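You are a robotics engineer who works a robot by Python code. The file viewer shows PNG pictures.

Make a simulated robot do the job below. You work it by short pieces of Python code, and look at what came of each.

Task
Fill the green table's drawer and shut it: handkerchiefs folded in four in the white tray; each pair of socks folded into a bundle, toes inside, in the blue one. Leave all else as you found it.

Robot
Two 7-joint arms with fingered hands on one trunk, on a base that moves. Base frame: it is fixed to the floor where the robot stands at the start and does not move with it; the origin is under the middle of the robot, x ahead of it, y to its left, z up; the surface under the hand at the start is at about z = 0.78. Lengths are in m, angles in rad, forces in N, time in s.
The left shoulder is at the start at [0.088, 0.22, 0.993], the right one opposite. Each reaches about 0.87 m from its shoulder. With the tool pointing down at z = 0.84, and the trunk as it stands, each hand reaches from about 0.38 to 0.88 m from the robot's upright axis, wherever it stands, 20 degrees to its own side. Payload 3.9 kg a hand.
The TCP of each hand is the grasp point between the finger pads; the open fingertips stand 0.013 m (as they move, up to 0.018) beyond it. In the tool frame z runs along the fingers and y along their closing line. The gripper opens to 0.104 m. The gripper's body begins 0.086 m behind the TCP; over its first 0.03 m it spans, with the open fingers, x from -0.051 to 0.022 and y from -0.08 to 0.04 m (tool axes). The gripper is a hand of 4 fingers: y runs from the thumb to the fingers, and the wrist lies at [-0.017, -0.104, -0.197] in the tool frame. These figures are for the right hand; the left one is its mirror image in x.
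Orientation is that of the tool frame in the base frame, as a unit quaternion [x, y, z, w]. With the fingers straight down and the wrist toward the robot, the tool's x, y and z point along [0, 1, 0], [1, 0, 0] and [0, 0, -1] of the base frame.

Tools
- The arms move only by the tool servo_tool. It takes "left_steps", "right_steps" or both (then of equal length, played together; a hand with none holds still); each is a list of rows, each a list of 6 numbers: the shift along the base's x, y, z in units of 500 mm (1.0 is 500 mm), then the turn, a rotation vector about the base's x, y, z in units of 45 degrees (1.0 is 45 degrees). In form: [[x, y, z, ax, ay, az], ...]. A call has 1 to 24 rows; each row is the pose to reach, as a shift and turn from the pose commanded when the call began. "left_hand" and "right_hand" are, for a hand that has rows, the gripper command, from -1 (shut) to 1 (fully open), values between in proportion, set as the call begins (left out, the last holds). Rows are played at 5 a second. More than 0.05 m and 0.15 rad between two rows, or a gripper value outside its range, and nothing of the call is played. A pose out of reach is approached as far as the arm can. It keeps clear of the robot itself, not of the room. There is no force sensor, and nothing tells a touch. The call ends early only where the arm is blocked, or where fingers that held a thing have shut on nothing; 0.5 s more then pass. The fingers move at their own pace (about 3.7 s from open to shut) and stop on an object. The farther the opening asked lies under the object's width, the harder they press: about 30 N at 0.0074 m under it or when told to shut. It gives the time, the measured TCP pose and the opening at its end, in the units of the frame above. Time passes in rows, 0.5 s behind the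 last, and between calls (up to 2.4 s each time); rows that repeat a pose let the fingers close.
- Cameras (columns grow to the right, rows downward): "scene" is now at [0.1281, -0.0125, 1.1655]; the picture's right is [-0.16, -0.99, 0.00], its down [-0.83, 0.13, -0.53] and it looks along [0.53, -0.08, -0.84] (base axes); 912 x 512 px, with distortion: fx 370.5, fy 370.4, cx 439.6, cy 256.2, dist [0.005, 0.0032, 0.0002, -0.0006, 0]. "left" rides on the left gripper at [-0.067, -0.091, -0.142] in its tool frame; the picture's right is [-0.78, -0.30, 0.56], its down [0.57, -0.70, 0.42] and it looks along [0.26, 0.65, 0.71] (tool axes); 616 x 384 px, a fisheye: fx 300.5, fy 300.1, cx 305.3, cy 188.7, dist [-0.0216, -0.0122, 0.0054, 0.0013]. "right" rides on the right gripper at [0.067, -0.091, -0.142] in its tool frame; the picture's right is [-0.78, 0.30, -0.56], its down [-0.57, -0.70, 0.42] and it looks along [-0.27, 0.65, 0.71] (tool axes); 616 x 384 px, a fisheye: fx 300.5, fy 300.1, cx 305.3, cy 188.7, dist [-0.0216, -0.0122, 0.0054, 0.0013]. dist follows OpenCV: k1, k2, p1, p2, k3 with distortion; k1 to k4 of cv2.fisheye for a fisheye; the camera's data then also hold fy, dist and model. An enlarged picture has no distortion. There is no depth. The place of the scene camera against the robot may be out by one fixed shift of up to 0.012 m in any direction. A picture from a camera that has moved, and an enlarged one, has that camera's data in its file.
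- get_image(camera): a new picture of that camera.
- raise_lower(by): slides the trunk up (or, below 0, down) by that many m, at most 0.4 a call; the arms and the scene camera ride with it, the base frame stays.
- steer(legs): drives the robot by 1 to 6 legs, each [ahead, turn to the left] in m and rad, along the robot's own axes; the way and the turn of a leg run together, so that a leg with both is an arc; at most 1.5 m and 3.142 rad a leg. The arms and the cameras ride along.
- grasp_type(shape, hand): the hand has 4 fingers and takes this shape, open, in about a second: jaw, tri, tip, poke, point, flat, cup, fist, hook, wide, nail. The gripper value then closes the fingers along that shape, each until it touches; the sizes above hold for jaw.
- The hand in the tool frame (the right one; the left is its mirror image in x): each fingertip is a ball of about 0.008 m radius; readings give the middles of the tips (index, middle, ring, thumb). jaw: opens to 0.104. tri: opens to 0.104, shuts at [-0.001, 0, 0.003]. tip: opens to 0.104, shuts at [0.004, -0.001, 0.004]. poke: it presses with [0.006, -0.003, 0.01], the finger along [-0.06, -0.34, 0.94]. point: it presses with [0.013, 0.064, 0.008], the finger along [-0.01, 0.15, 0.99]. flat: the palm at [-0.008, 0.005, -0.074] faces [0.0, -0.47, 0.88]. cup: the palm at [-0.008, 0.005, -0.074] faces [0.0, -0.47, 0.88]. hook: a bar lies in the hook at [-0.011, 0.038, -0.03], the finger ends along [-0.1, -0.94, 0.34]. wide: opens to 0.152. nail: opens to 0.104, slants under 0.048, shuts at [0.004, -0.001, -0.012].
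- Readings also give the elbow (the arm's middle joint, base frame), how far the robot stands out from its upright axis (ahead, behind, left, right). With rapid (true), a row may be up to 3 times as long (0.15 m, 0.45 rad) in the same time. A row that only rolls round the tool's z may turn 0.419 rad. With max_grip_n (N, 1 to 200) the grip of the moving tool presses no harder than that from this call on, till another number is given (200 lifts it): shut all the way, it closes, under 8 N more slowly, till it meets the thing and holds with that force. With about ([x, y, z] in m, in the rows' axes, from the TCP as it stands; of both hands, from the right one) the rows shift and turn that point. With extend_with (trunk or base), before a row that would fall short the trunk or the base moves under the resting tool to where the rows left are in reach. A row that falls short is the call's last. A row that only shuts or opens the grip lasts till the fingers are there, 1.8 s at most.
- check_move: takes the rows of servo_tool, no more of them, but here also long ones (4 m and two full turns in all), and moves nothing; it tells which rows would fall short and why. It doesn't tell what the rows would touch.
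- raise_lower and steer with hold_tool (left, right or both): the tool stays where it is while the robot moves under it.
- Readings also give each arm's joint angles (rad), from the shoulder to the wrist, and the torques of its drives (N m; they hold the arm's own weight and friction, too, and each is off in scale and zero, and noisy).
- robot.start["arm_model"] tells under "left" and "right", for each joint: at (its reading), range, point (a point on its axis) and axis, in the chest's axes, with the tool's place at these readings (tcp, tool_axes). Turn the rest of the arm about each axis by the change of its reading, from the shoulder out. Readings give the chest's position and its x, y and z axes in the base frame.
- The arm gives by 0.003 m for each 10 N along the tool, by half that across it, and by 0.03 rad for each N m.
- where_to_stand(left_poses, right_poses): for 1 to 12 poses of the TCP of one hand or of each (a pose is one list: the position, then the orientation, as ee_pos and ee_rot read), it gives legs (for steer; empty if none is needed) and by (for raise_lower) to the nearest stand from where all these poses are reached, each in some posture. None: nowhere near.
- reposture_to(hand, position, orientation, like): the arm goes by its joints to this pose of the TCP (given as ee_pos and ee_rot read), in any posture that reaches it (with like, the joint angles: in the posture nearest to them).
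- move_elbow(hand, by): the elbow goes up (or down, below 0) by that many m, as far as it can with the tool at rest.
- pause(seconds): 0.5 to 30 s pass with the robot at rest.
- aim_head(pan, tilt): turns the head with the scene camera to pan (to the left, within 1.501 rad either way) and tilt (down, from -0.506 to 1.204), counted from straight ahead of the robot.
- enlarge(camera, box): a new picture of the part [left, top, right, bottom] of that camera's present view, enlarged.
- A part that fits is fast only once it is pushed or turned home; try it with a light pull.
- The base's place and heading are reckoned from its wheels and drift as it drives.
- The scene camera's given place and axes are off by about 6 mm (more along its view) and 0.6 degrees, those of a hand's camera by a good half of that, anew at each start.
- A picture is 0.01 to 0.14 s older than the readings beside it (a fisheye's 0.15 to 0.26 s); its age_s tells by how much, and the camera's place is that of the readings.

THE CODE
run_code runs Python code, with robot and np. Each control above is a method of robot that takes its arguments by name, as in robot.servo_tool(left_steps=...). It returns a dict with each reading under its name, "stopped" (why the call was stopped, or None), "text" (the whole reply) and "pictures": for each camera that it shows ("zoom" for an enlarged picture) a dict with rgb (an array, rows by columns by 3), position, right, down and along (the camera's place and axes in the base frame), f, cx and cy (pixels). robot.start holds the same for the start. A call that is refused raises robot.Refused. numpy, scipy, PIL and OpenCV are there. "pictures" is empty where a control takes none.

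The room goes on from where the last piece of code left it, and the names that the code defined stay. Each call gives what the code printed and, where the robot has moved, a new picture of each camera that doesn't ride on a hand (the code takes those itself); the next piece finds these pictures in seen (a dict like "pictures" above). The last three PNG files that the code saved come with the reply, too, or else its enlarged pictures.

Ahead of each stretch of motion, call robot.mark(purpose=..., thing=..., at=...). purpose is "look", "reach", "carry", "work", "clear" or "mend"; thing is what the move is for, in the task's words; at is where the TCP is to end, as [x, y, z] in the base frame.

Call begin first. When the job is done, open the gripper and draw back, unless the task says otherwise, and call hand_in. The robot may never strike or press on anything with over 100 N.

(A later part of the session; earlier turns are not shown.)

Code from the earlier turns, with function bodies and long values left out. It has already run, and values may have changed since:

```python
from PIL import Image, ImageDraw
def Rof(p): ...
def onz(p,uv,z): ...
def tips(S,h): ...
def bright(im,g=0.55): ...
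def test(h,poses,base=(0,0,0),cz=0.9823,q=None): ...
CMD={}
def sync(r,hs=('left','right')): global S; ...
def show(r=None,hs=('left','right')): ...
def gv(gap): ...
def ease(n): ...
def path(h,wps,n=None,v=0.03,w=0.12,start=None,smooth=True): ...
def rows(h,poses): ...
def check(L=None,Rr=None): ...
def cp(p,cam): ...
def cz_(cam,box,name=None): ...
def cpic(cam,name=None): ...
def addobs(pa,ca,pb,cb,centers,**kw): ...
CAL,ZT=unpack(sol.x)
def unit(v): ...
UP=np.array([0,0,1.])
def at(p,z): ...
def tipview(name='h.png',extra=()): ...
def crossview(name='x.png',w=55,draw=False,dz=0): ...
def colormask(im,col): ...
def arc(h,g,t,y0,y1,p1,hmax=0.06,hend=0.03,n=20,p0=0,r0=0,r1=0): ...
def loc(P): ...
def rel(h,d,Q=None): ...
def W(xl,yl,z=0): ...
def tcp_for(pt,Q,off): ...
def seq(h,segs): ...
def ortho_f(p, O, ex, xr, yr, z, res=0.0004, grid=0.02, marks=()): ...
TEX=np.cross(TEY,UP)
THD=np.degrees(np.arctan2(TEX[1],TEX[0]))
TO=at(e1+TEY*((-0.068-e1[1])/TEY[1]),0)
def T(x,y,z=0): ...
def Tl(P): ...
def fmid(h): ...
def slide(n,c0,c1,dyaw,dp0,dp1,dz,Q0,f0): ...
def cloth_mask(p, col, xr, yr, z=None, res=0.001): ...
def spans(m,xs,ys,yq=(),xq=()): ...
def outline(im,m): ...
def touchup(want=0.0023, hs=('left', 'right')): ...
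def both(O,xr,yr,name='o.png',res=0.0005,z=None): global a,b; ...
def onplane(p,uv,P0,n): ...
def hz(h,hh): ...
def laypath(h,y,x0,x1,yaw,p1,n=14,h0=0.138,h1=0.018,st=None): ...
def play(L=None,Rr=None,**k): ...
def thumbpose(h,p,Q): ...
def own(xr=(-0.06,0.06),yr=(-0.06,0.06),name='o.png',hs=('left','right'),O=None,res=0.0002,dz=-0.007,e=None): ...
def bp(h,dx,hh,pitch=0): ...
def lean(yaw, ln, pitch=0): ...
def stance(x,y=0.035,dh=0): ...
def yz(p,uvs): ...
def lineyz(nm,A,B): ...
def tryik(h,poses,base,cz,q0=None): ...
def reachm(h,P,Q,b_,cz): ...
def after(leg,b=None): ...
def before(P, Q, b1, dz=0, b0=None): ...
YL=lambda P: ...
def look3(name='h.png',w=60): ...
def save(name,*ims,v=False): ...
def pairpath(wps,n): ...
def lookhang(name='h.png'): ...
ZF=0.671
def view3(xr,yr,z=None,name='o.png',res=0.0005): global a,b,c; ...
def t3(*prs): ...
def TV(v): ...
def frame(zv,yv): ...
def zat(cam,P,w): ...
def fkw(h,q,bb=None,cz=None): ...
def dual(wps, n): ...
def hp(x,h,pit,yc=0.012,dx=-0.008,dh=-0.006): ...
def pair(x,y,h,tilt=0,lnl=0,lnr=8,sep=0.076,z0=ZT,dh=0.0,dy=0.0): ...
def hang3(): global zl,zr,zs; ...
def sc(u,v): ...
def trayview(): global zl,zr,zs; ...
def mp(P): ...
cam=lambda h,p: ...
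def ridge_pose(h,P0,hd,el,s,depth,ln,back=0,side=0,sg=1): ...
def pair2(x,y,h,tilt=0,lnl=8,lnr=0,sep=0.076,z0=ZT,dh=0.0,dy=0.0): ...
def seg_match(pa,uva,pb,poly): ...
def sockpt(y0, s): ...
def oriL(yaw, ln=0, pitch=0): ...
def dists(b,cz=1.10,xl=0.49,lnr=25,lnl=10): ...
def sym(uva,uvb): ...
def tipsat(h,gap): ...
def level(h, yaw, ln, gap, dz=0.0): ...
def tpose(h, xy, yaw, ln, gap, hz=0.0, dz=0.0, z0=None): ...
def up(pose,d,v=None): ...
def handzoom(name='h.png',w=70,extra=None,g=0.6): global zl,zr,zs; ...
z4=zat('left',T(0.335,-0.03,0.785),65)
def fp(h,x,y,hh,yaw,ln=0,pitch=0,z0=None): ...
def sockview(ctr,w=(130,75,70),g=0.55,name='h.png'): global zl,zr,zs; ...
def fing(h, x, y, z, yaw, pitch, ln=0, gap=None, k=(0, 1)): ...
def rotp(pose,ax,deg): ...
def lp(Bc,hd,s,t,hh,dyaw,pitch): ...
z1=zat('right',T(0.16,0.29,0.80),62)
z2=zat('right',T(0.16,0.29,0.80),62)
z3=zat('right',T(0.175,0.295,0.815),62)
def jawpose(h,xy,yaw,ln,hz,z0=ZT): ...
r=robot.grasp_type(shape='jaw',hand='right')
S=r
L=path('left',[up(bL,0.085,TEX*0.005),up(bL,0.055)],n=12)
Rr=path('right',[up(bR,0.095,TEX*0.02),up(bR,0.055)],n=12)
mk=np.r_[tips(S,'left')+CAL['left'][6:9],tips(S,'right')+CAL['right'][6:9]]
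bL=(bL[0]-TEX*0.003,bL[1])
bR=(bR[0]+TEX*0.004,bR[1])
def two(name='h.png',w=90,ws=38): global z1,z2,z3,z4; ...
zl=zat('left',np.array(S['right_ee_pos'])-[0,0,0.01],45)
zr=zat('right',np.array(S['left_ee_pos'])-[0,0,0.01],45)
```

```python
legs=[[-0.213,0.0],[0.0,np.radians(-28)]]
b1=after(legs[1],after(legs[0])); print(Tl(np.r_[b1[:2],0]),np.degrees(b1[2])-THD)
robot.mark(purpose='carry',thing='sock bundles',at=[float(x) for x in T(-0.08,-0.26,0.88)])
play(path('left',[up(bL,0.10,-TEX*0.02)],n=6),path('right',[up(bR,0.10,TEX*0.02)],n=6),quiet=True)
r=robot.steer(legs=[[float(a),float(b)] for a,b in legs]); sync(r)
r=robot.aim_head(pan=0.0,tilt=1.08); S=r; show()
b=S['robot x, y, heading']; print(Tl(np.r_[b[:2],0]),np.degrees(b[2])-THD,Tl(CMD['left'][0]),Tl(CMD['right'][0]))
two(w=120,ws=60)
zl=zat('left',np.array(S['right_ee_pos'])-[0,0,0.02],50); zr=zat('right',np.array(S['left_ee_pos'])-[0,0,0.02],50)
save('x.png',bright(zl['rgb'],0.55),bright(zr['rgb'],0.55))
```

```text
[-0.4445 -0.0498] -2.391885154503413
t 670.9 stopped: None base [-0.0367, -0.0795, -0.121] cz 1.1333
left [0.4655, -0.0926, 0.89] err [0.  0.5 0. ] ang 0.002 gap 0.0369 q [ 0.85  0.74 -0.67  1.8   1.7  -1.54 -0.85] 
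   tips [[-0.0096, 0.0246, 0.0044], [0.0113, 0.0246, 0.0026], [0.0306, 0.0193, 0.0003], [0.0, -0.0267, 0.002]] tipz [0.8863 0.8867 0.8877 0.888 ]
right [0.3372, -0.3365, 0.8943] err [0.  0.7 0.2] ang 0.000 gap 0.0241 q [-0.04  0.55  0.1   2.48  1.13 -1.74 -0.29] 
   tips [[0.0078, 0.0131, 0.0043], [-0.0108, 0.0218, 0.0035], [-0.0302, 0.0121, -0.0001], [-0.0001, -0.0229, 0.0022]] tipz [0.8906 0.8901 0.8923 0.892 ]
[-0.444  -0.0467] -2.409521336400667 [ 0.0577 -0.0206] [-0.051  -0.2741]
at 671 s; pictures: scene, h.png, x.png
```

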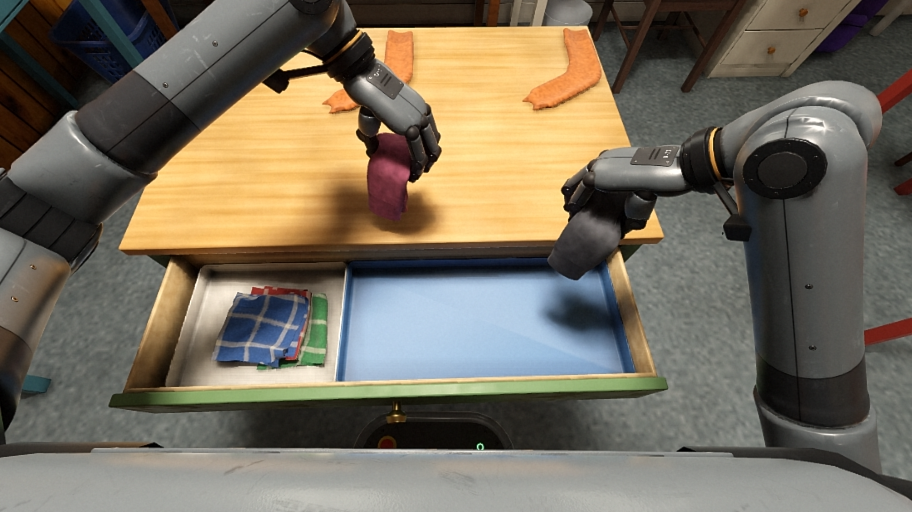

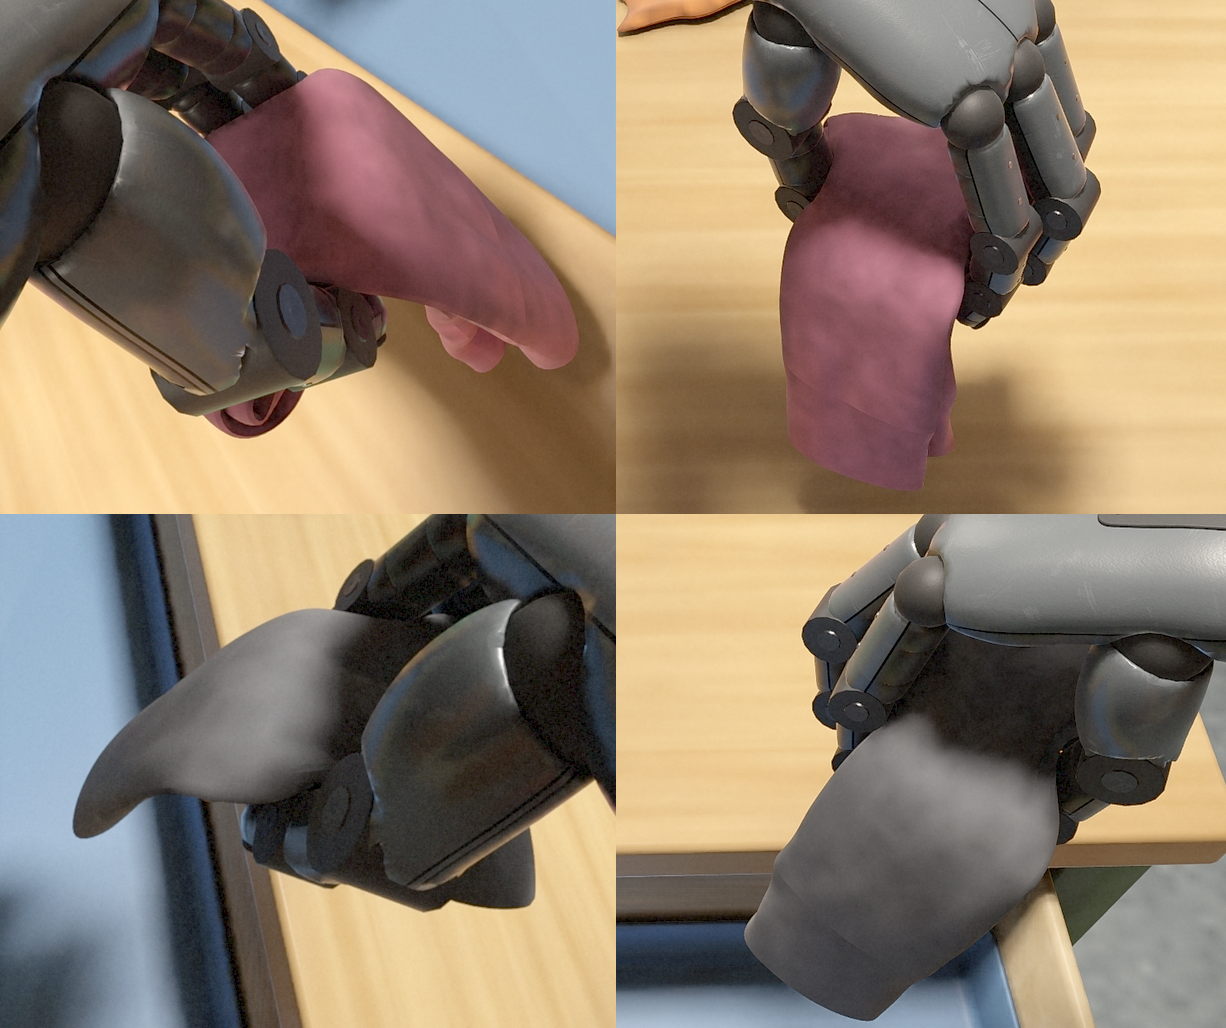

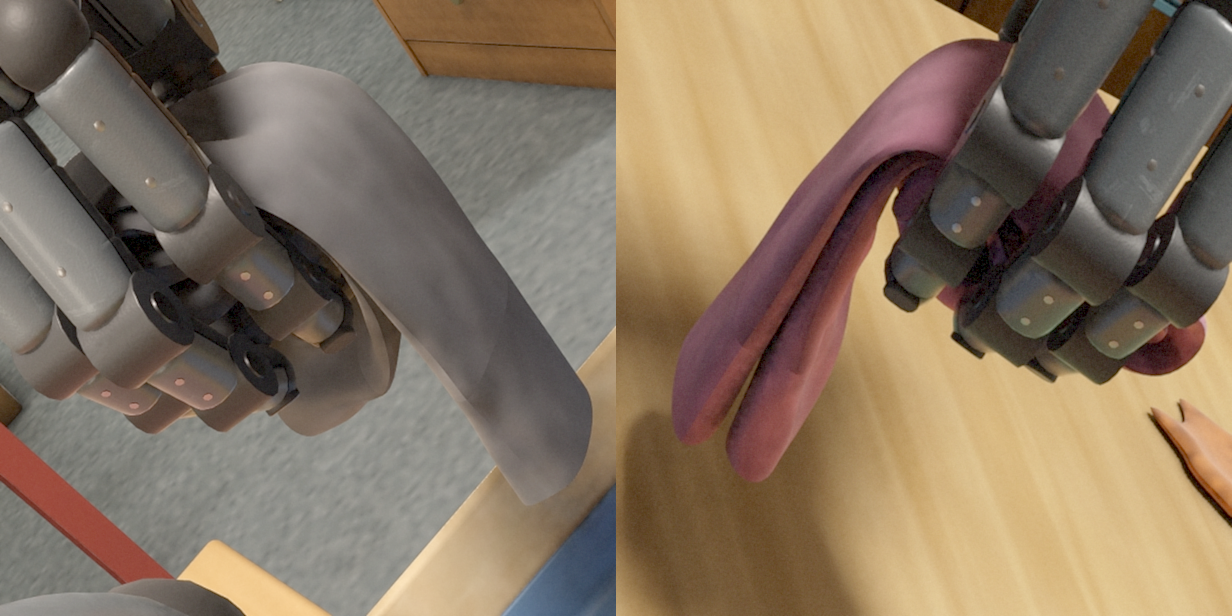

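```python
def intool(h,X): return CMD[h][1].inv().apply(X-CMD[h][0]-CAL[h][6:9]).round(3)
def tt(*prs):
    X,e=t3(*prs); return T(*X),e[0][0]
for nm,h,prs in (('gray Lc','right',((zl,(528,505)),(z4,(279,425)))),('gray Rc','right',((z3,(78,835-514+51)),(z4,(412,506)))),('gray top','right',((zl,(280,62)),(z4,(450,205)))),
                 ('pink B Rc','left',((zr,(74,443)),(z2,(456,490)))),('pink A Rc','left',((zr,(144,480)),(z2,(485,452)))),('pink B Lc','left',((z1,(545,368+51)),(z2,(324,450))))):
    X,e=tt(*prs); print(nm,intool(h,X),round(e,4),np.r_[Tl(X),X[2]].round(3))
p0=cpic('scene'); save('o.png',ortho_f(zat('scene',T(-0.11,-0.14,ZF),170),TO,TEX,(-0.25,0.03),(-0.15,0.42),ZF+0.024,res=0.0005))
```

```text
gray Lc [0.024 0.023 0.079] 0.0069 [-0.061 -0.24   0.816]
gray Rc [ 0.032 -0.027  0.08 ] 0.0019 [-0.098 -0.275  0.816]
gray top [ 0.036  0.013 -0.046] 0.0059 [-0.07  -0.246  0.942]
pink B Rc [-0.032  0.011  0.084] 0.0021 [ 0.019 -0.013  0.81 ]
pink A Rc [-0.012  0.014  0.08 ] 0.0034 [ 0.036 -0.024  0.812]
pink B Lc [-0.026 -0.043  0.091] 0.0054 [0.045 0.035 0.803]
at 671 s; pictures: o.png
```

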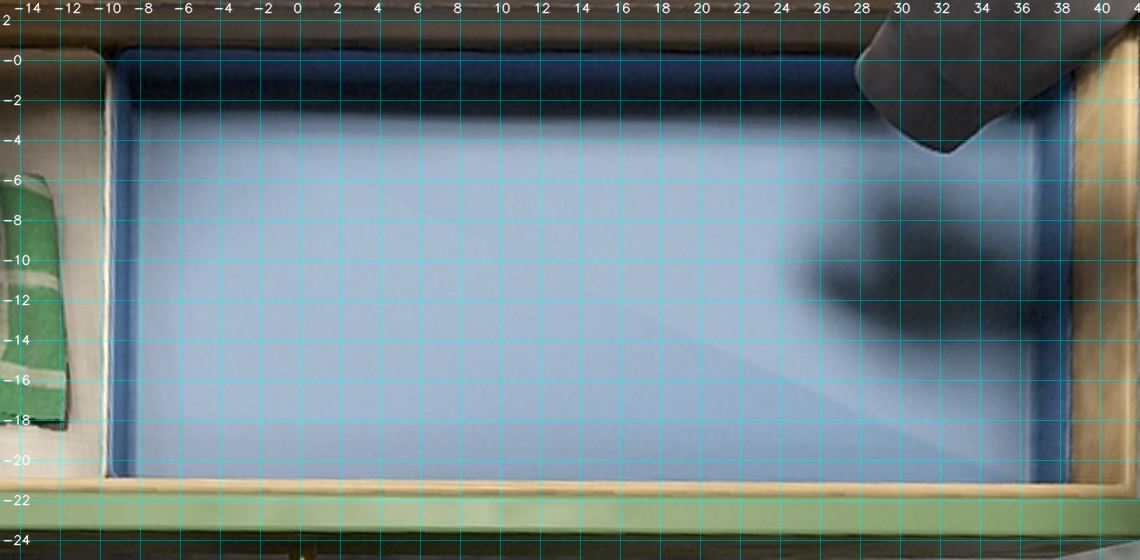

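```python
def tr(h,x,y,z,yaw,ln): return (T(x,y,z)-at(CAL[h][6:9],0),oriL(yaw,ln))
L=path('left',[tr('left',-0.045,0.025,0.892,-60,3),tr('left',-0.098,0.05,0.86,-15,16),tr('left',-0.102,0.056,0.795,0,28),tr('left',-0.102,0.042,0.757,0,29),tr('left',-0.102,0.018,0.727,0,22)],n=24)
L2=path('left',[tr('left',-0.102,-0.006,0.703,0,9),tr('left',-0.102,-0.018,0.692,0,-2)],n=6,start=L[-1])
check(L+L2,None)
robot.mark(purpose='carry',thing='pink sock bundle',at=[float(x) for x in L2[-1][0]])
play(L,None)
sockview(T(-0.10,0.03,0.70),w=(130,70,55),g=0.55)
```

```text
left hand would fall short: row 9, 10, 11, 12, 13, 14, 15, 16, 17, 18, 19, 20, 21, 22, 23, 24 (row 9: the arm would meet the robot's body; short by 0.01 m and 0.105 rad; another posture of the arm reaches the last pose; with extend_with the robot looks for a place from which the rows are in reach)
left fingertips at the last pose, as now bent (base frame): [[0.33, -0.091, 0.688], [0.332, -0.071, 0.689], [0.329, -0.051, 0.69], [0.279, -0.078, 0.69]]
NOTE ["left hand out of reach, approached as far as the arm can: row 11 (row 11: the arm would meet the robot's body; short by 0.01 m and 0.105 rad)"]
t 674.4 stopped: None base [-0.0367, -0.0795, -0.121] cz 1.1333
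left [0.3636, -0.0398, 0.8916] err [ 54.3   5.4 164.6] ang 1.056 gap 0.0369 q [-0.05 -0.14 -0.38  2.51  0.19 -1.96 -0.54] 
   tips [[-0.0096, 0.0246, 0.0044], [0.0113, 0.0246, 0.0026], [0.0306, 0.0193, 0.0003], [0.0, -0.0267, 0.002]] tipz [0.8866 0.8896 0.893  0.8897]
Traceback (most recent call last):
  File "code262", line 6, in <module>
    play(L,None)
    ~~~~^^^^^^^^
  File "code61", line 7, in play
    sync(r,[h for h,x in (('left',L),('right',Rr)) if x]); raise RuntimeError('fell short')
                                                           ^^^^^^^^^^^^^^^^^^^^^^^^^^^^^^^^
RuntimeError: fell short
at 675 s; pictures: scene
```

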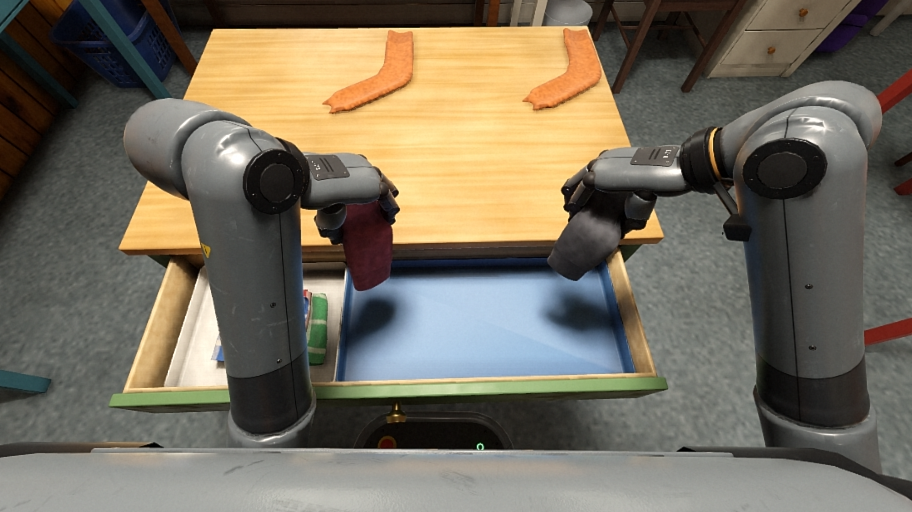

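```python
show(); print(S['left_elbow'] if 'left_elbow' in S else [k for k in S if 'elbow' in k])
def laypath(h,y,yaw,sg,zend,start=None):
    A=[tr(h,-0.078,y,0.875,yaw,sg*8),tr(h,-0.080,y,0.80,yaw,sg*20),tr(h,-0.090,y,0.758,yaw,sg*24),tr(h,-0.117,y,0.727,yaw,sg*20)]
    B=[tr(h,-0.140,y,zend+0.012,yaw,sg*8),tr(h,-0.152,y,zend,yaw,-sg*2)]
    a=path(h,A,n=16,start=start); return a,path(h,B,n=6,start=a[-1])
L,L2=laypath('left',0.005,-86,1,0.692)
print(oriL(-86,20).apply([0,0,1]))
check(L+L2,None)
```

```text
t 674.4 stopped: None base [-0.0367, -0.0795, -0.121] cz 1.1333
left [0.3636, -0.0398, 0.8916] err [0. 0. 0.] ang 0.000 gap 0.0369 q [-0.05 -0.14 -0.38  2.51  0.19 -1.96 -0.54] 
   tips [[-0.0096, 0.0246, 0.0044], [0.0113, 0.0246, 0.0026], [0.0306, 0.0193, 0.0003], [0.0, -0.0267, 0.002]] tipz [0.8866 0.8896 0.893  0.8897]
right [0.3374, -0.3362, 0.8943] err [0.2 1.  0.2] ang 0.002 gap 0.0241 q [-0.04  0.55  0.1   2.48  1.13 -1.74 -0.29] 
   tips [[0.0078, 0.0131, 0.0043], [-0.0108, 0.0218, 0.0035], [-0.0302, 0.0121, -0.0001], [-0.0001, -0.0229, 0.0022]] tipz [0.8906 0.8901 0.8923 0.8921]
[0.069, 0.077, 0.848]
[ 0.342  -0.0031 -0.9397]
left hand would fall short: row 1, 2, 3, 4, 5, 6, 7, 8, 9, 10, 11, 12, 13, 14, 15, 16, 17, 18, 19, 20, 21 (row 1: the arm would meet the robot's body; short by 0.003 m and 0.035 rad; another posture of the arm reaches the last pose; with extend_with the robot looks for a place from which the rows are in reach)
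left fingertips at the last pose, as now bent (base frame): [[0.249, -0.078, 0.688], [0.269, -0.079, 0.689], [0.289, -0.074, 0.69], [0.258, -0.027, 0.69]]
at 675 s; pictures: scene
```

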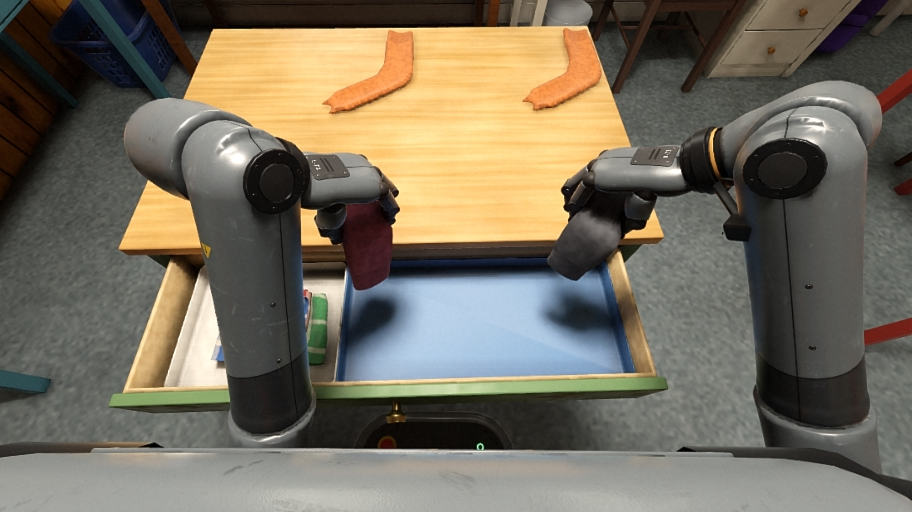

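```python
robot.mark(purpose='carry',thing='sock bundles',at=[float(x) for x in T(-0.097,0.027,0.89)])
r=robot.steer(legs=[[-0.05,0.0]]); sync(r)
L,L2=laypath('left',0.005,-86,1,0.692)
Rr,R2=laypath('right',-0.275,86,-1,0.697)
check(L+L2,None); check(None,Rr+R2)
```

```text
every row is in reach
left fingertips at the last pose, as now bent (base frame): [[0.25, -0.078, 0.688], [0.27, -0.079, 0.688], [0.29, -0.074, 0.689], [0.259, -0.027, 0.689]]
every row is in reach
right fingertips at the last pose, as now bent (base frame): [[0.232, -0.314, 0.693], [0.252, -0.308, 0.693], [0.269, -0.321, 0.696], [0.235, -0.351, 0.695]]
at 678 s; pictures: scene
```

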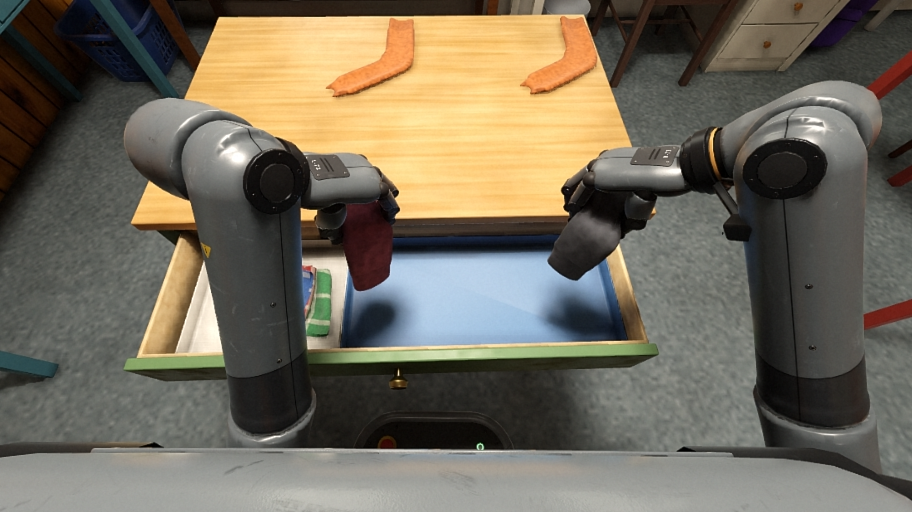

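```python
robot.mark(purpose='carry',thing='sock bundles',at=[float(x) for x in R2[-1][0]])
play(L,Rr)
def sideviews(w=55,name='x.png'):
    global zl,zr
    zl=zat('left',np.array(S['right_ee_pos'])-[0,0,0.015],w); zr=zat('right',np.array(S['left_ee_pos'])-[0,0,0.015],w)
    save(name,bright(zl['rgb'],0.5),bright(zr['rgb'],0.5))
two(w=120,ws=50); sideviews()
```

```text
t 682.1 stopped: None base [-0.0841, -0.0768, -0.118] cz 1.1334
left [0.294, -0.0568, 0.7268] err [ 0.7  0.2 -0.2] ang 0.006 gap 0.0369 q [-0.34  0.33 -0.57  2.33  0.42 -1.21 -1.  ] 
   tips [[-0.0096, 0.0246, 0.0044], [0.0113, 0.0246, 0.0026], [0.0306, 0.0193, 0.0003], [0.0, -0.0267, 0.002]] tipz [0.7195 0.7283 0.7371 0.7248]
right [0.2729, -0.3308, 0.7276] err [1.  0.5 0.6] ang 0.007 gap 0.0241 q [-0.38  0.54 -0.12  2.32  0.98 -1.29 -1.33] 
   tips [[0.0078, 0.0131, 0.0043], [-0.0108, 0.0218, 0.0035], [-0.0302, 0.0121, -0.0001], [-0.0001, -0.0229, 0.0022]] tipz [0.7209 0.7279 0.7378 0.7256]
at 682 s; pictures: scene, h.png, x.png
```

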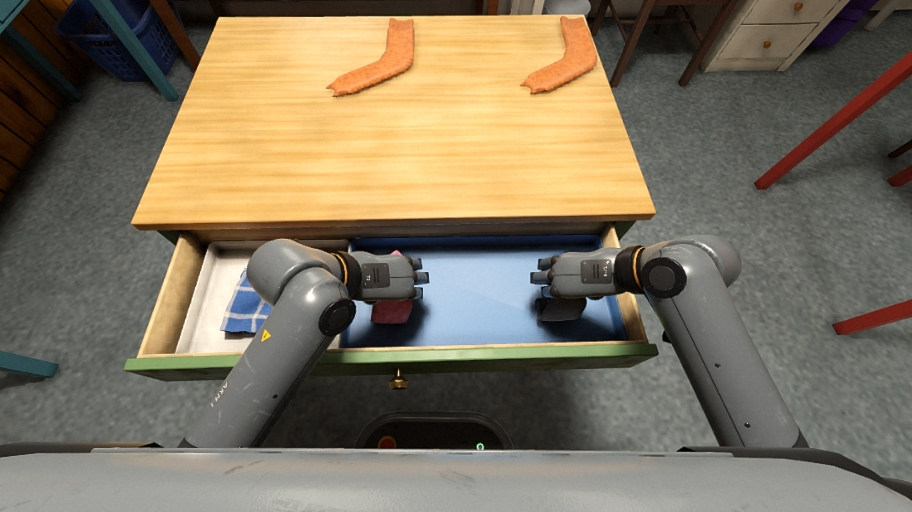

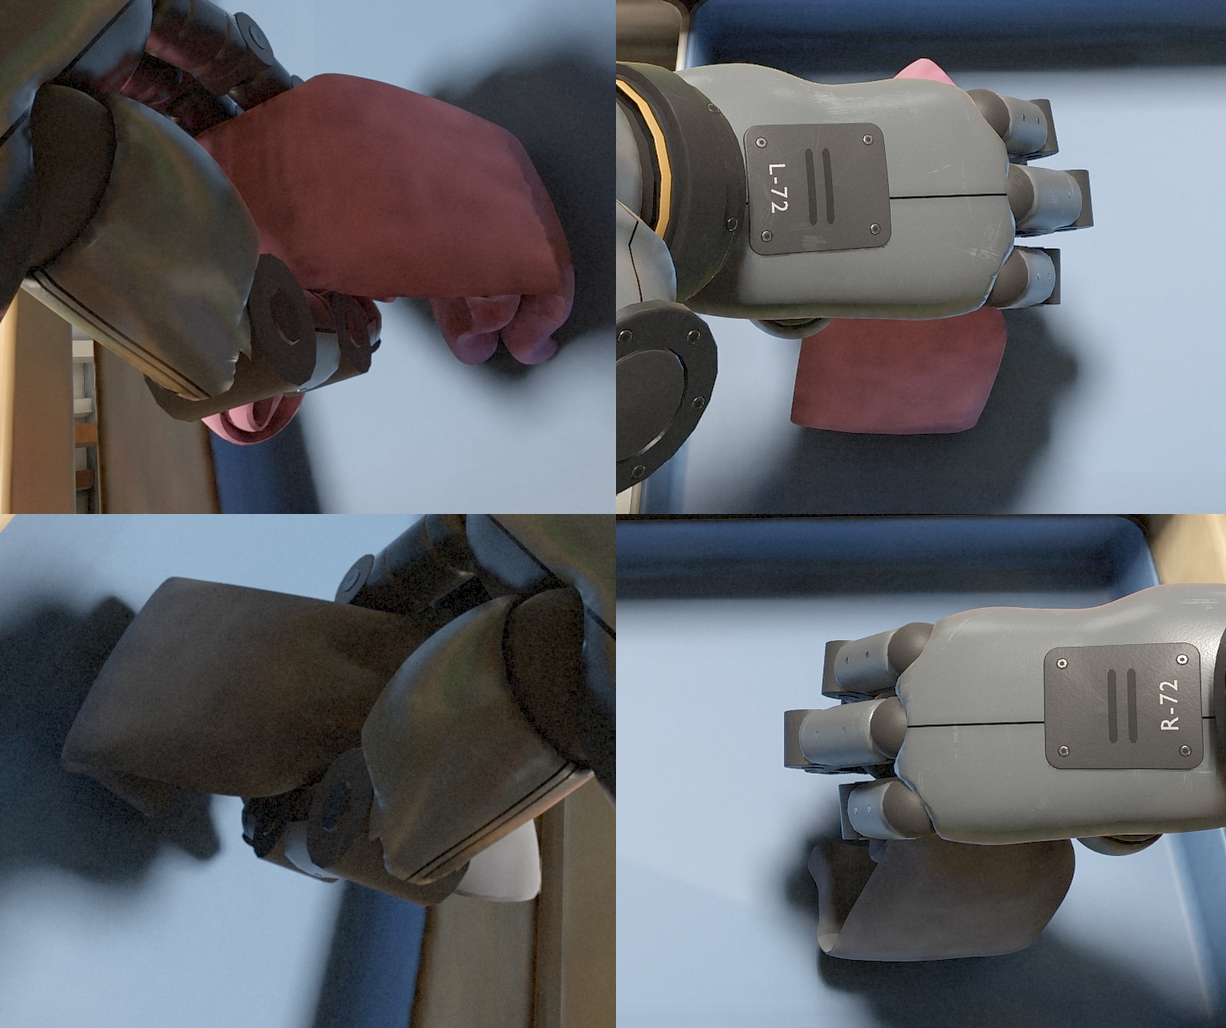

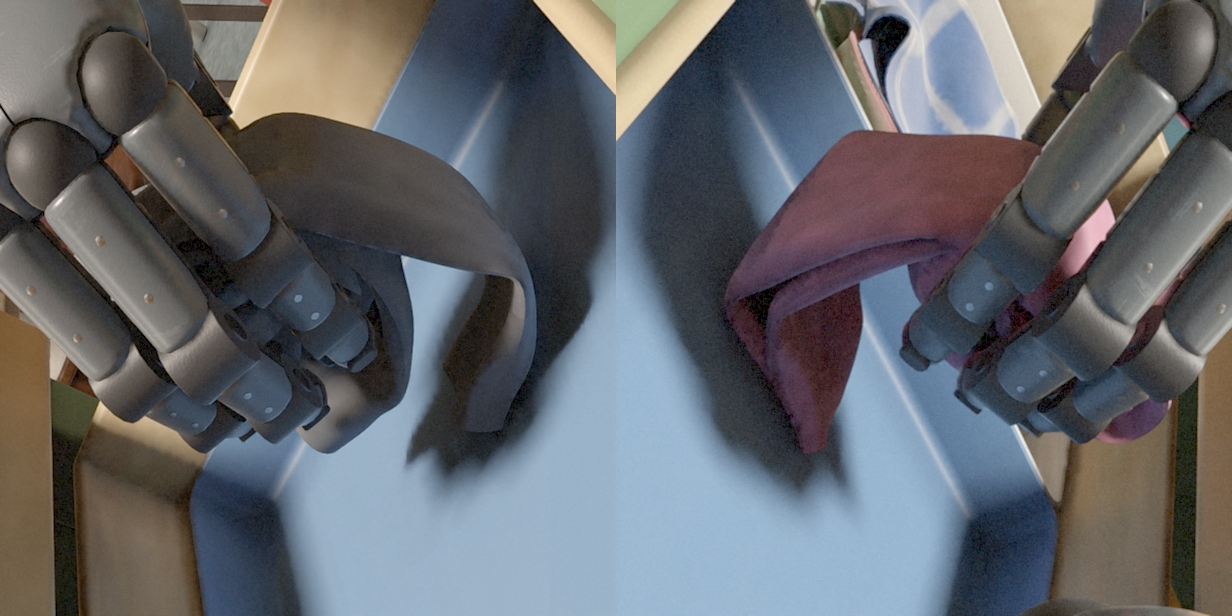

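```python
print('pink kink',t3((zr,(109,303)),(z2,(509,430))),'end',Tl(onz(zr,(196,452),ZF+0.003)),Tl(onz(z1,(548,360+51),ZF+0.003)),Tl(onz(z1,(478,362+51),ZF+0.006)))
print('gray kink',t3((zl,(527,280)),(z4,(360,440))),'end',Tl(onz(zl,(485,432),ZF+0.003)),Tl(onz(z3,(210,858-514+51),ZF+0.003)))
```

```text
pink kink (array([-0.1564, -0.0124,  0.6791]), ([0.002667698047509893, 0.00266769804750988],)) end [-0.0996 -0.0014] [-0.1356  0.0507] [-0.1162  0.0436]
gray kink (array([-0.1658, -0.2419,  0.6895]), ([0.0010926138140529228, 0.0010926138140529018],)) end [-0.1259 -0.2455] [-0.0881 -0.2952]
at 682 s; pictures: none, as the robot has not moved
```

```python
L2=path('left',[tr('left',-0.134,0.008,0.706,-86,8),tr('left',-0.143,0.010,0.695,-86,-2)],n=6)
R2=path('right',[tr('right',-0.134,-0.275,0.709,86,-8),tr('right',-0.143,-0.274,0.699,86,2)],n=6)
play(L2,R2)
two(w=120,ws=50); sideviews()
```

```text
t 684.5 stopped: None base [-0.0841, -0.0768, -0.118] cz 1.1331
left [0.2688, -0.0501, 0.6937] err [ 1.  -0.1 -1.3] ang 0.006 gap 0.0369 q [-0.22  0.29 -0.47  2.17  0.71 -1.48 -0.89] 
   tips [[-0.0096, 0.0246, 0.0044], [0.0113, 0.0246, 0.0026], [0.0306, 0.0193, 0.0003], [0.0, -0.0267, 0.002]] tipz [0.6897 0.6907 0.6922 0.6916]
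right [0.2471, -0.3276, 0.6997] err [1.1 0.7 0.7] ang 0.002 gap 0.0241 q [-0.22  0.56 -0.15  2.14  1.13 -1.54 -1.13] 
   tips [[0.0078, 0.0131, 0.0043], [-0.0108, 0.0218, 0.0035], [-0.0302, 0.0121, -0.0001], [-0.0001, -0.0229, 0.0022]] tipz [0.6957 0.6958 0.6987 0.6975]
at 685 s; pictures: scene, h.png, x.png
```

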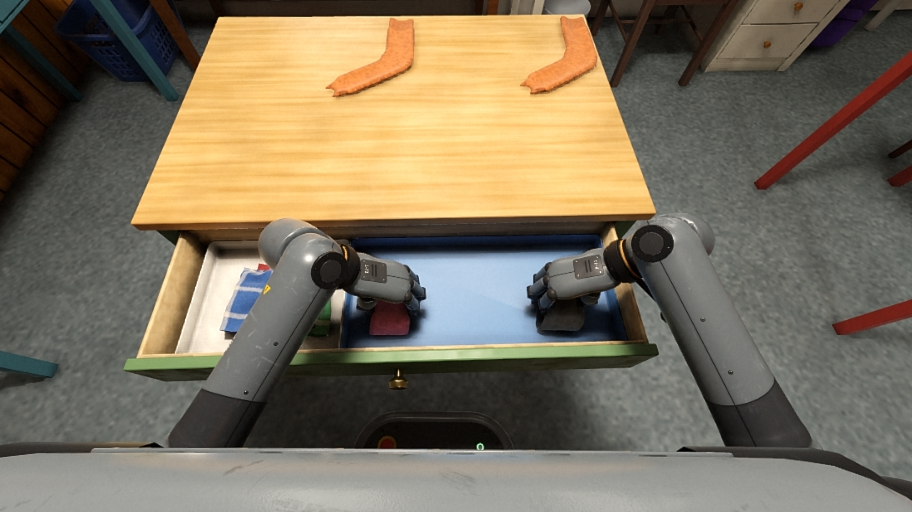

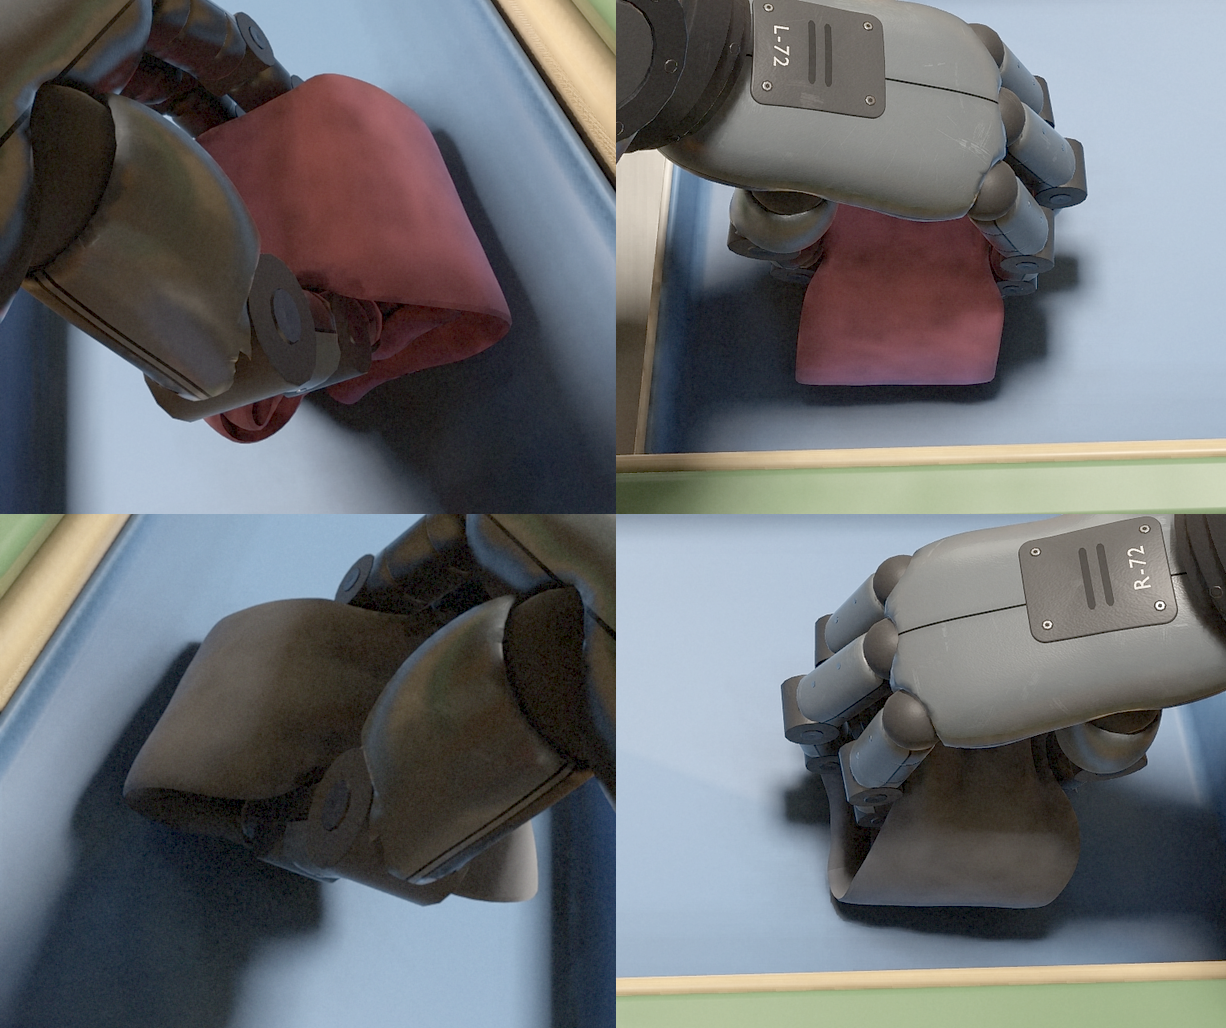

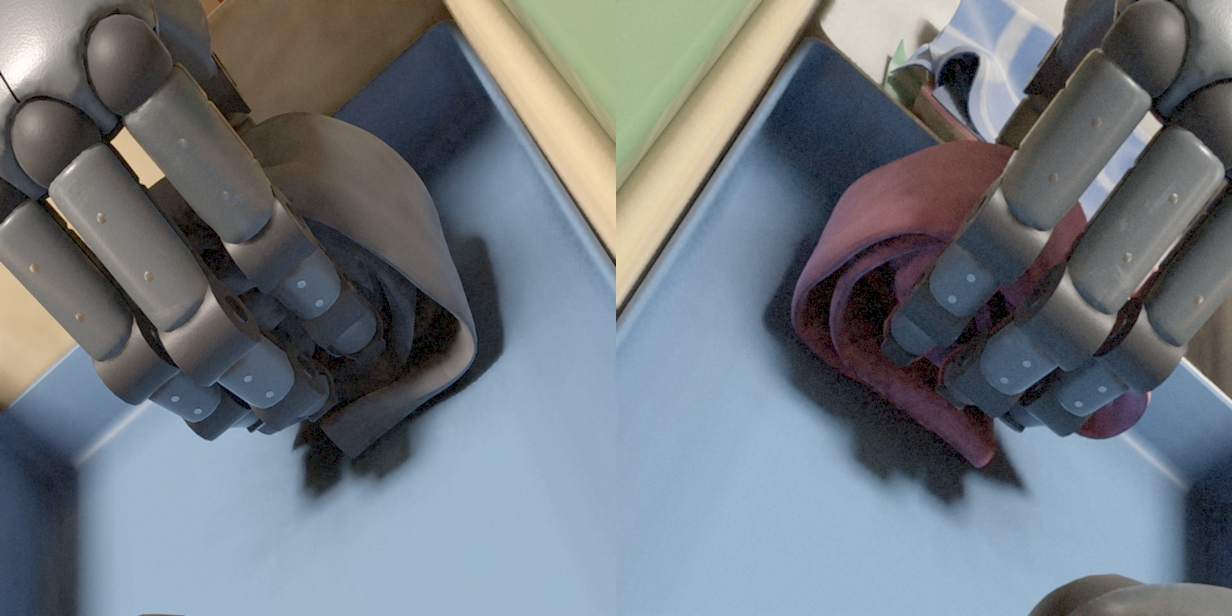

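```python
aL=up(CMD['left'],-0.004,-TEX*0.002); aR=up(CMD['right'],-0.005,-TEX*0.002)
robot.mark(purpose='clear',thing='sock bundles',at=[float(x) for x in aR[0]+UP*0.11])
play([aL]*6,[aR]*6,gl=0.096,gr=0.098,quiet=True)
play([aL],[aR],quiet=True); print(S['left_finger_gap'],S['right_finger_gap'])
if min(S['left_finger_gap'],S['right_finger_gap'])<0.085:
    play([aL]*3,[aR]*3,quiet=True); print(S['left_finger_gap'],S['right_finger_gap'])
play(path('left',[up(aL,0.06,TEX*0.005),up(aL,0.15,TEX*0.05)],n=9),path('right',[up(aR,0.06,TEX*0.005),up(aR,0.15,TEX*0.05)],n=9))
cP=T(-0.13,0.01,0.69); cG=T(-0.13,-0.274,0.69)
def bundles(cs,name='h.png'):
    rowsI=[]
    for c_ in cs:
        rowsI.append(np.hstack([bright(zat('left',c_,48)['rgb'],0.5)[51:565],bright(zat('right',c_,48)['rgb'],0.5)[51:565],bright(zat('scene',c_,42)['rgb'],0.5)[:,180:730]]))
    im=Image.fromarray(np.vstack(rowsI)); im.save(name)
bundles([cP,cG])
```

```text
0.0938 0.0943
t 688.8 stopped: None base [-0.0842, -0.0768, -0.118] cz 1.1329
left [0.316, -0.0539, 0.8403] err [ 0.3 -0.2 -0.7] ang 0.004 gap 0.0938 q [ 0.1   0.31 -0.33  2.33  0.93 -1.79 -0.58] 
   tips [[-0.0124, 0.055, 0.0039], [0.0115, 0.0557, 0.0039], [0.0338, 0.0554, 0.0], [0.0002, -0.0577, 0.0023]] tipz [0.837  0.8361 0.8391 0.8379]
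right [0.2949, -0.3321, 0.8449] err [ 1.  -0.   0.9] ang 0.003 gap 0.0943 q [ 0.05  0.7  -0.02  2.26  1.4  -1.73 -0.81] 
   tips [[0.0118, 0.056, 0.003], [-0.0108, 0.057, 0.0039], [-0.0351, 0.0571, -0.0001], [-0.0003, -0.058, 0.002]] tipz [0.8422 0.8405 0.8436 0.843 ]
at 689 s; pictures: scene, h.png
```

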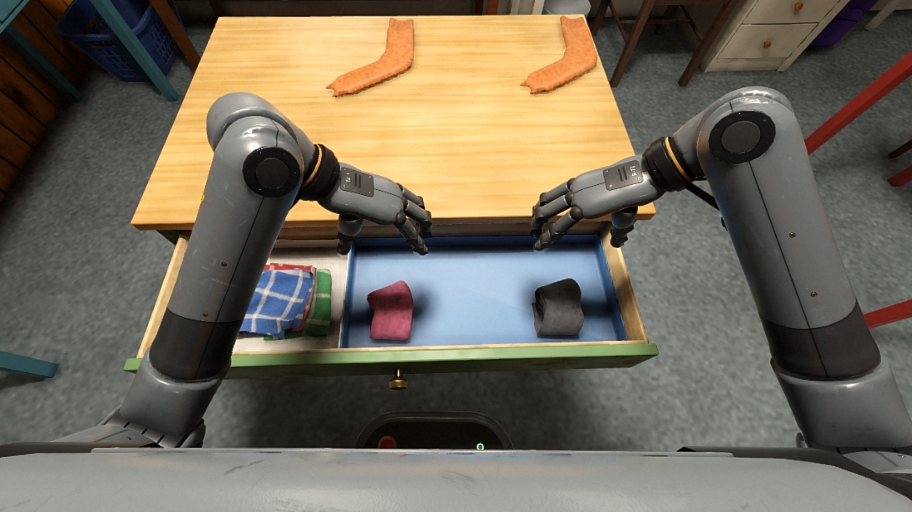

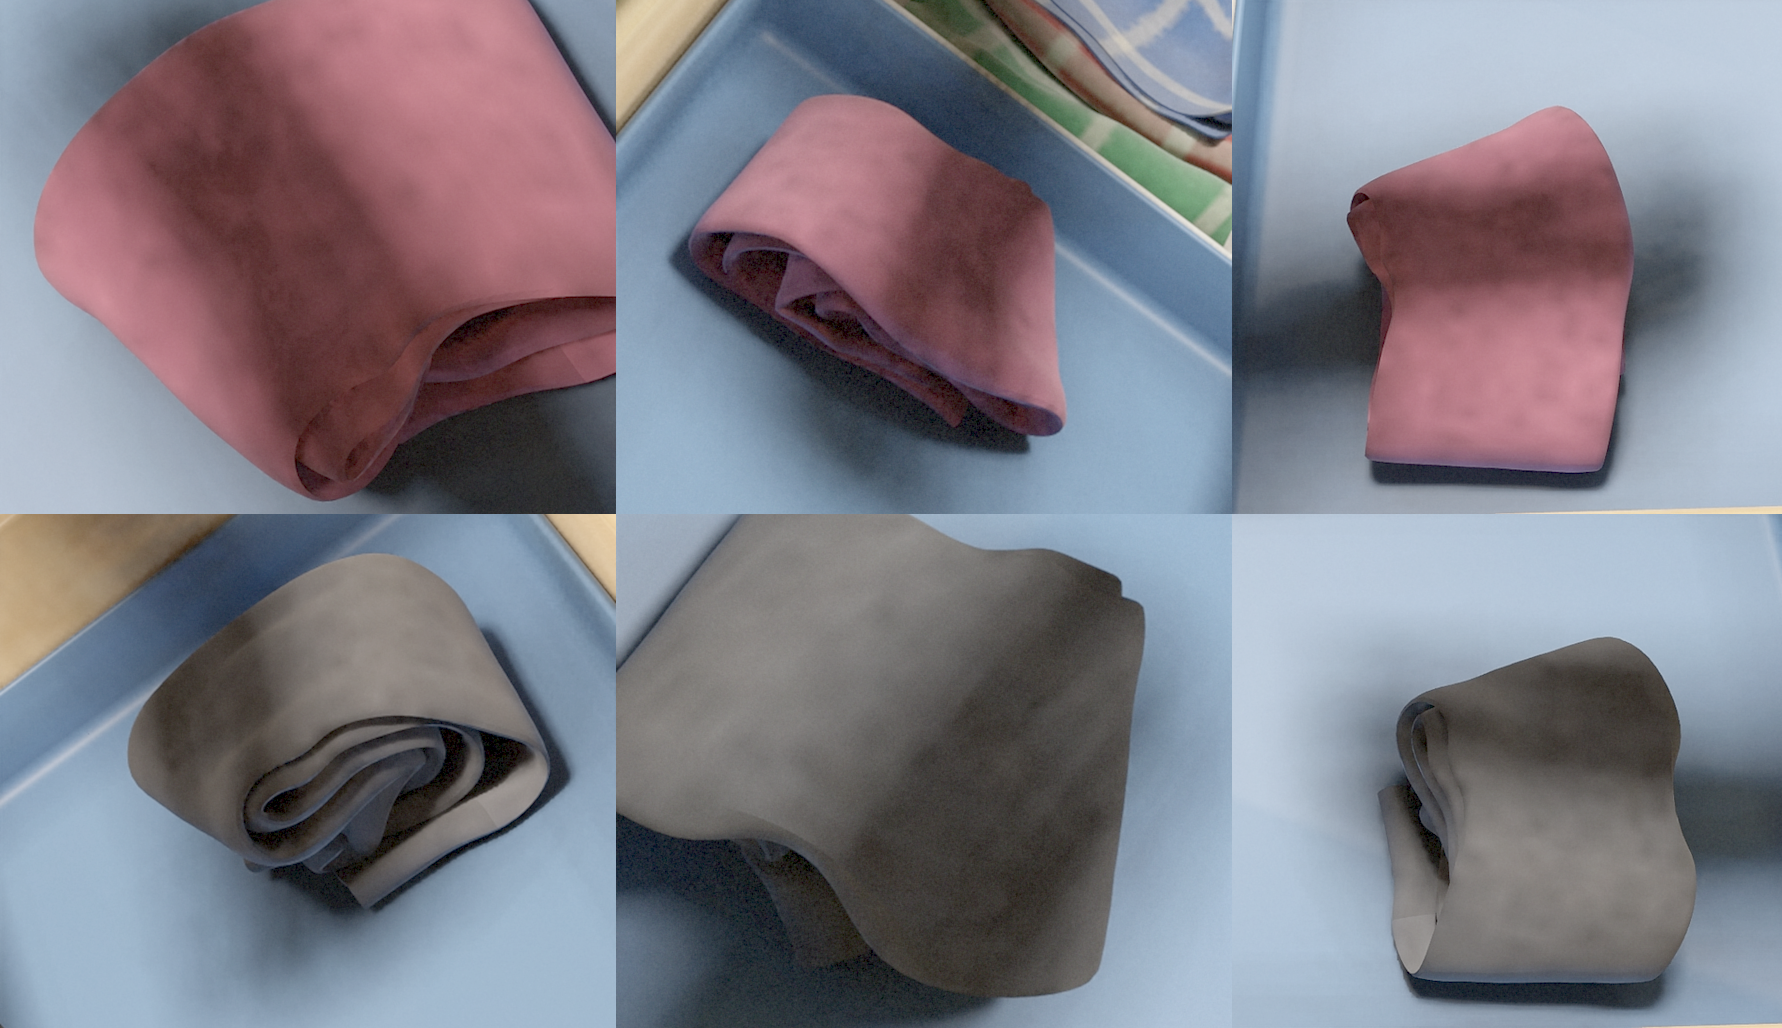

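```python
za=zat('left',T(-0.135,-0.25,0.688),30); zb=zat('right',T(-0.135,-0.02,0.685),34); zc=zat('left',T(-0.14,0.04,0.683),60); zd=zat('right',T(-0.135,-0.30,0.683),60)
Image.fromarray(np.vstack([np.hstack([bright(za['rgb'],0.42),bright(zb['rgb'],0.42)]),np.hstack([bright(zc['rgb'],0.42),bright(zd['rgb'],0.42)])])).save('h.png')
zg=zat('left',cG,48); zsg=zat('scene',cG,42)
print('gray left edge top',seg_match(zg,(400,716-514+51),zsg,[(sc(*p)[0],sc(*p)[1]-514) for p in [(1435,703),(1452,760),(1464,820),(1452,880),(1432,945),(1415,972)]]))
print('gray heel corner',t3((zg,(250,835-514+51)),(zsg,(sc(1400,725)[0],725-514))))
```

```text
gray left edge top (0.0001, array([-0.163 , -0.2465,  0.7155]), array([405., 339.]))
gray heel corner (array([-0.1217, -0.2377,  0.7162]), ([0.003206598271210945, 0.0032065982712108647],))
at 689 s; pictures: h.png
```

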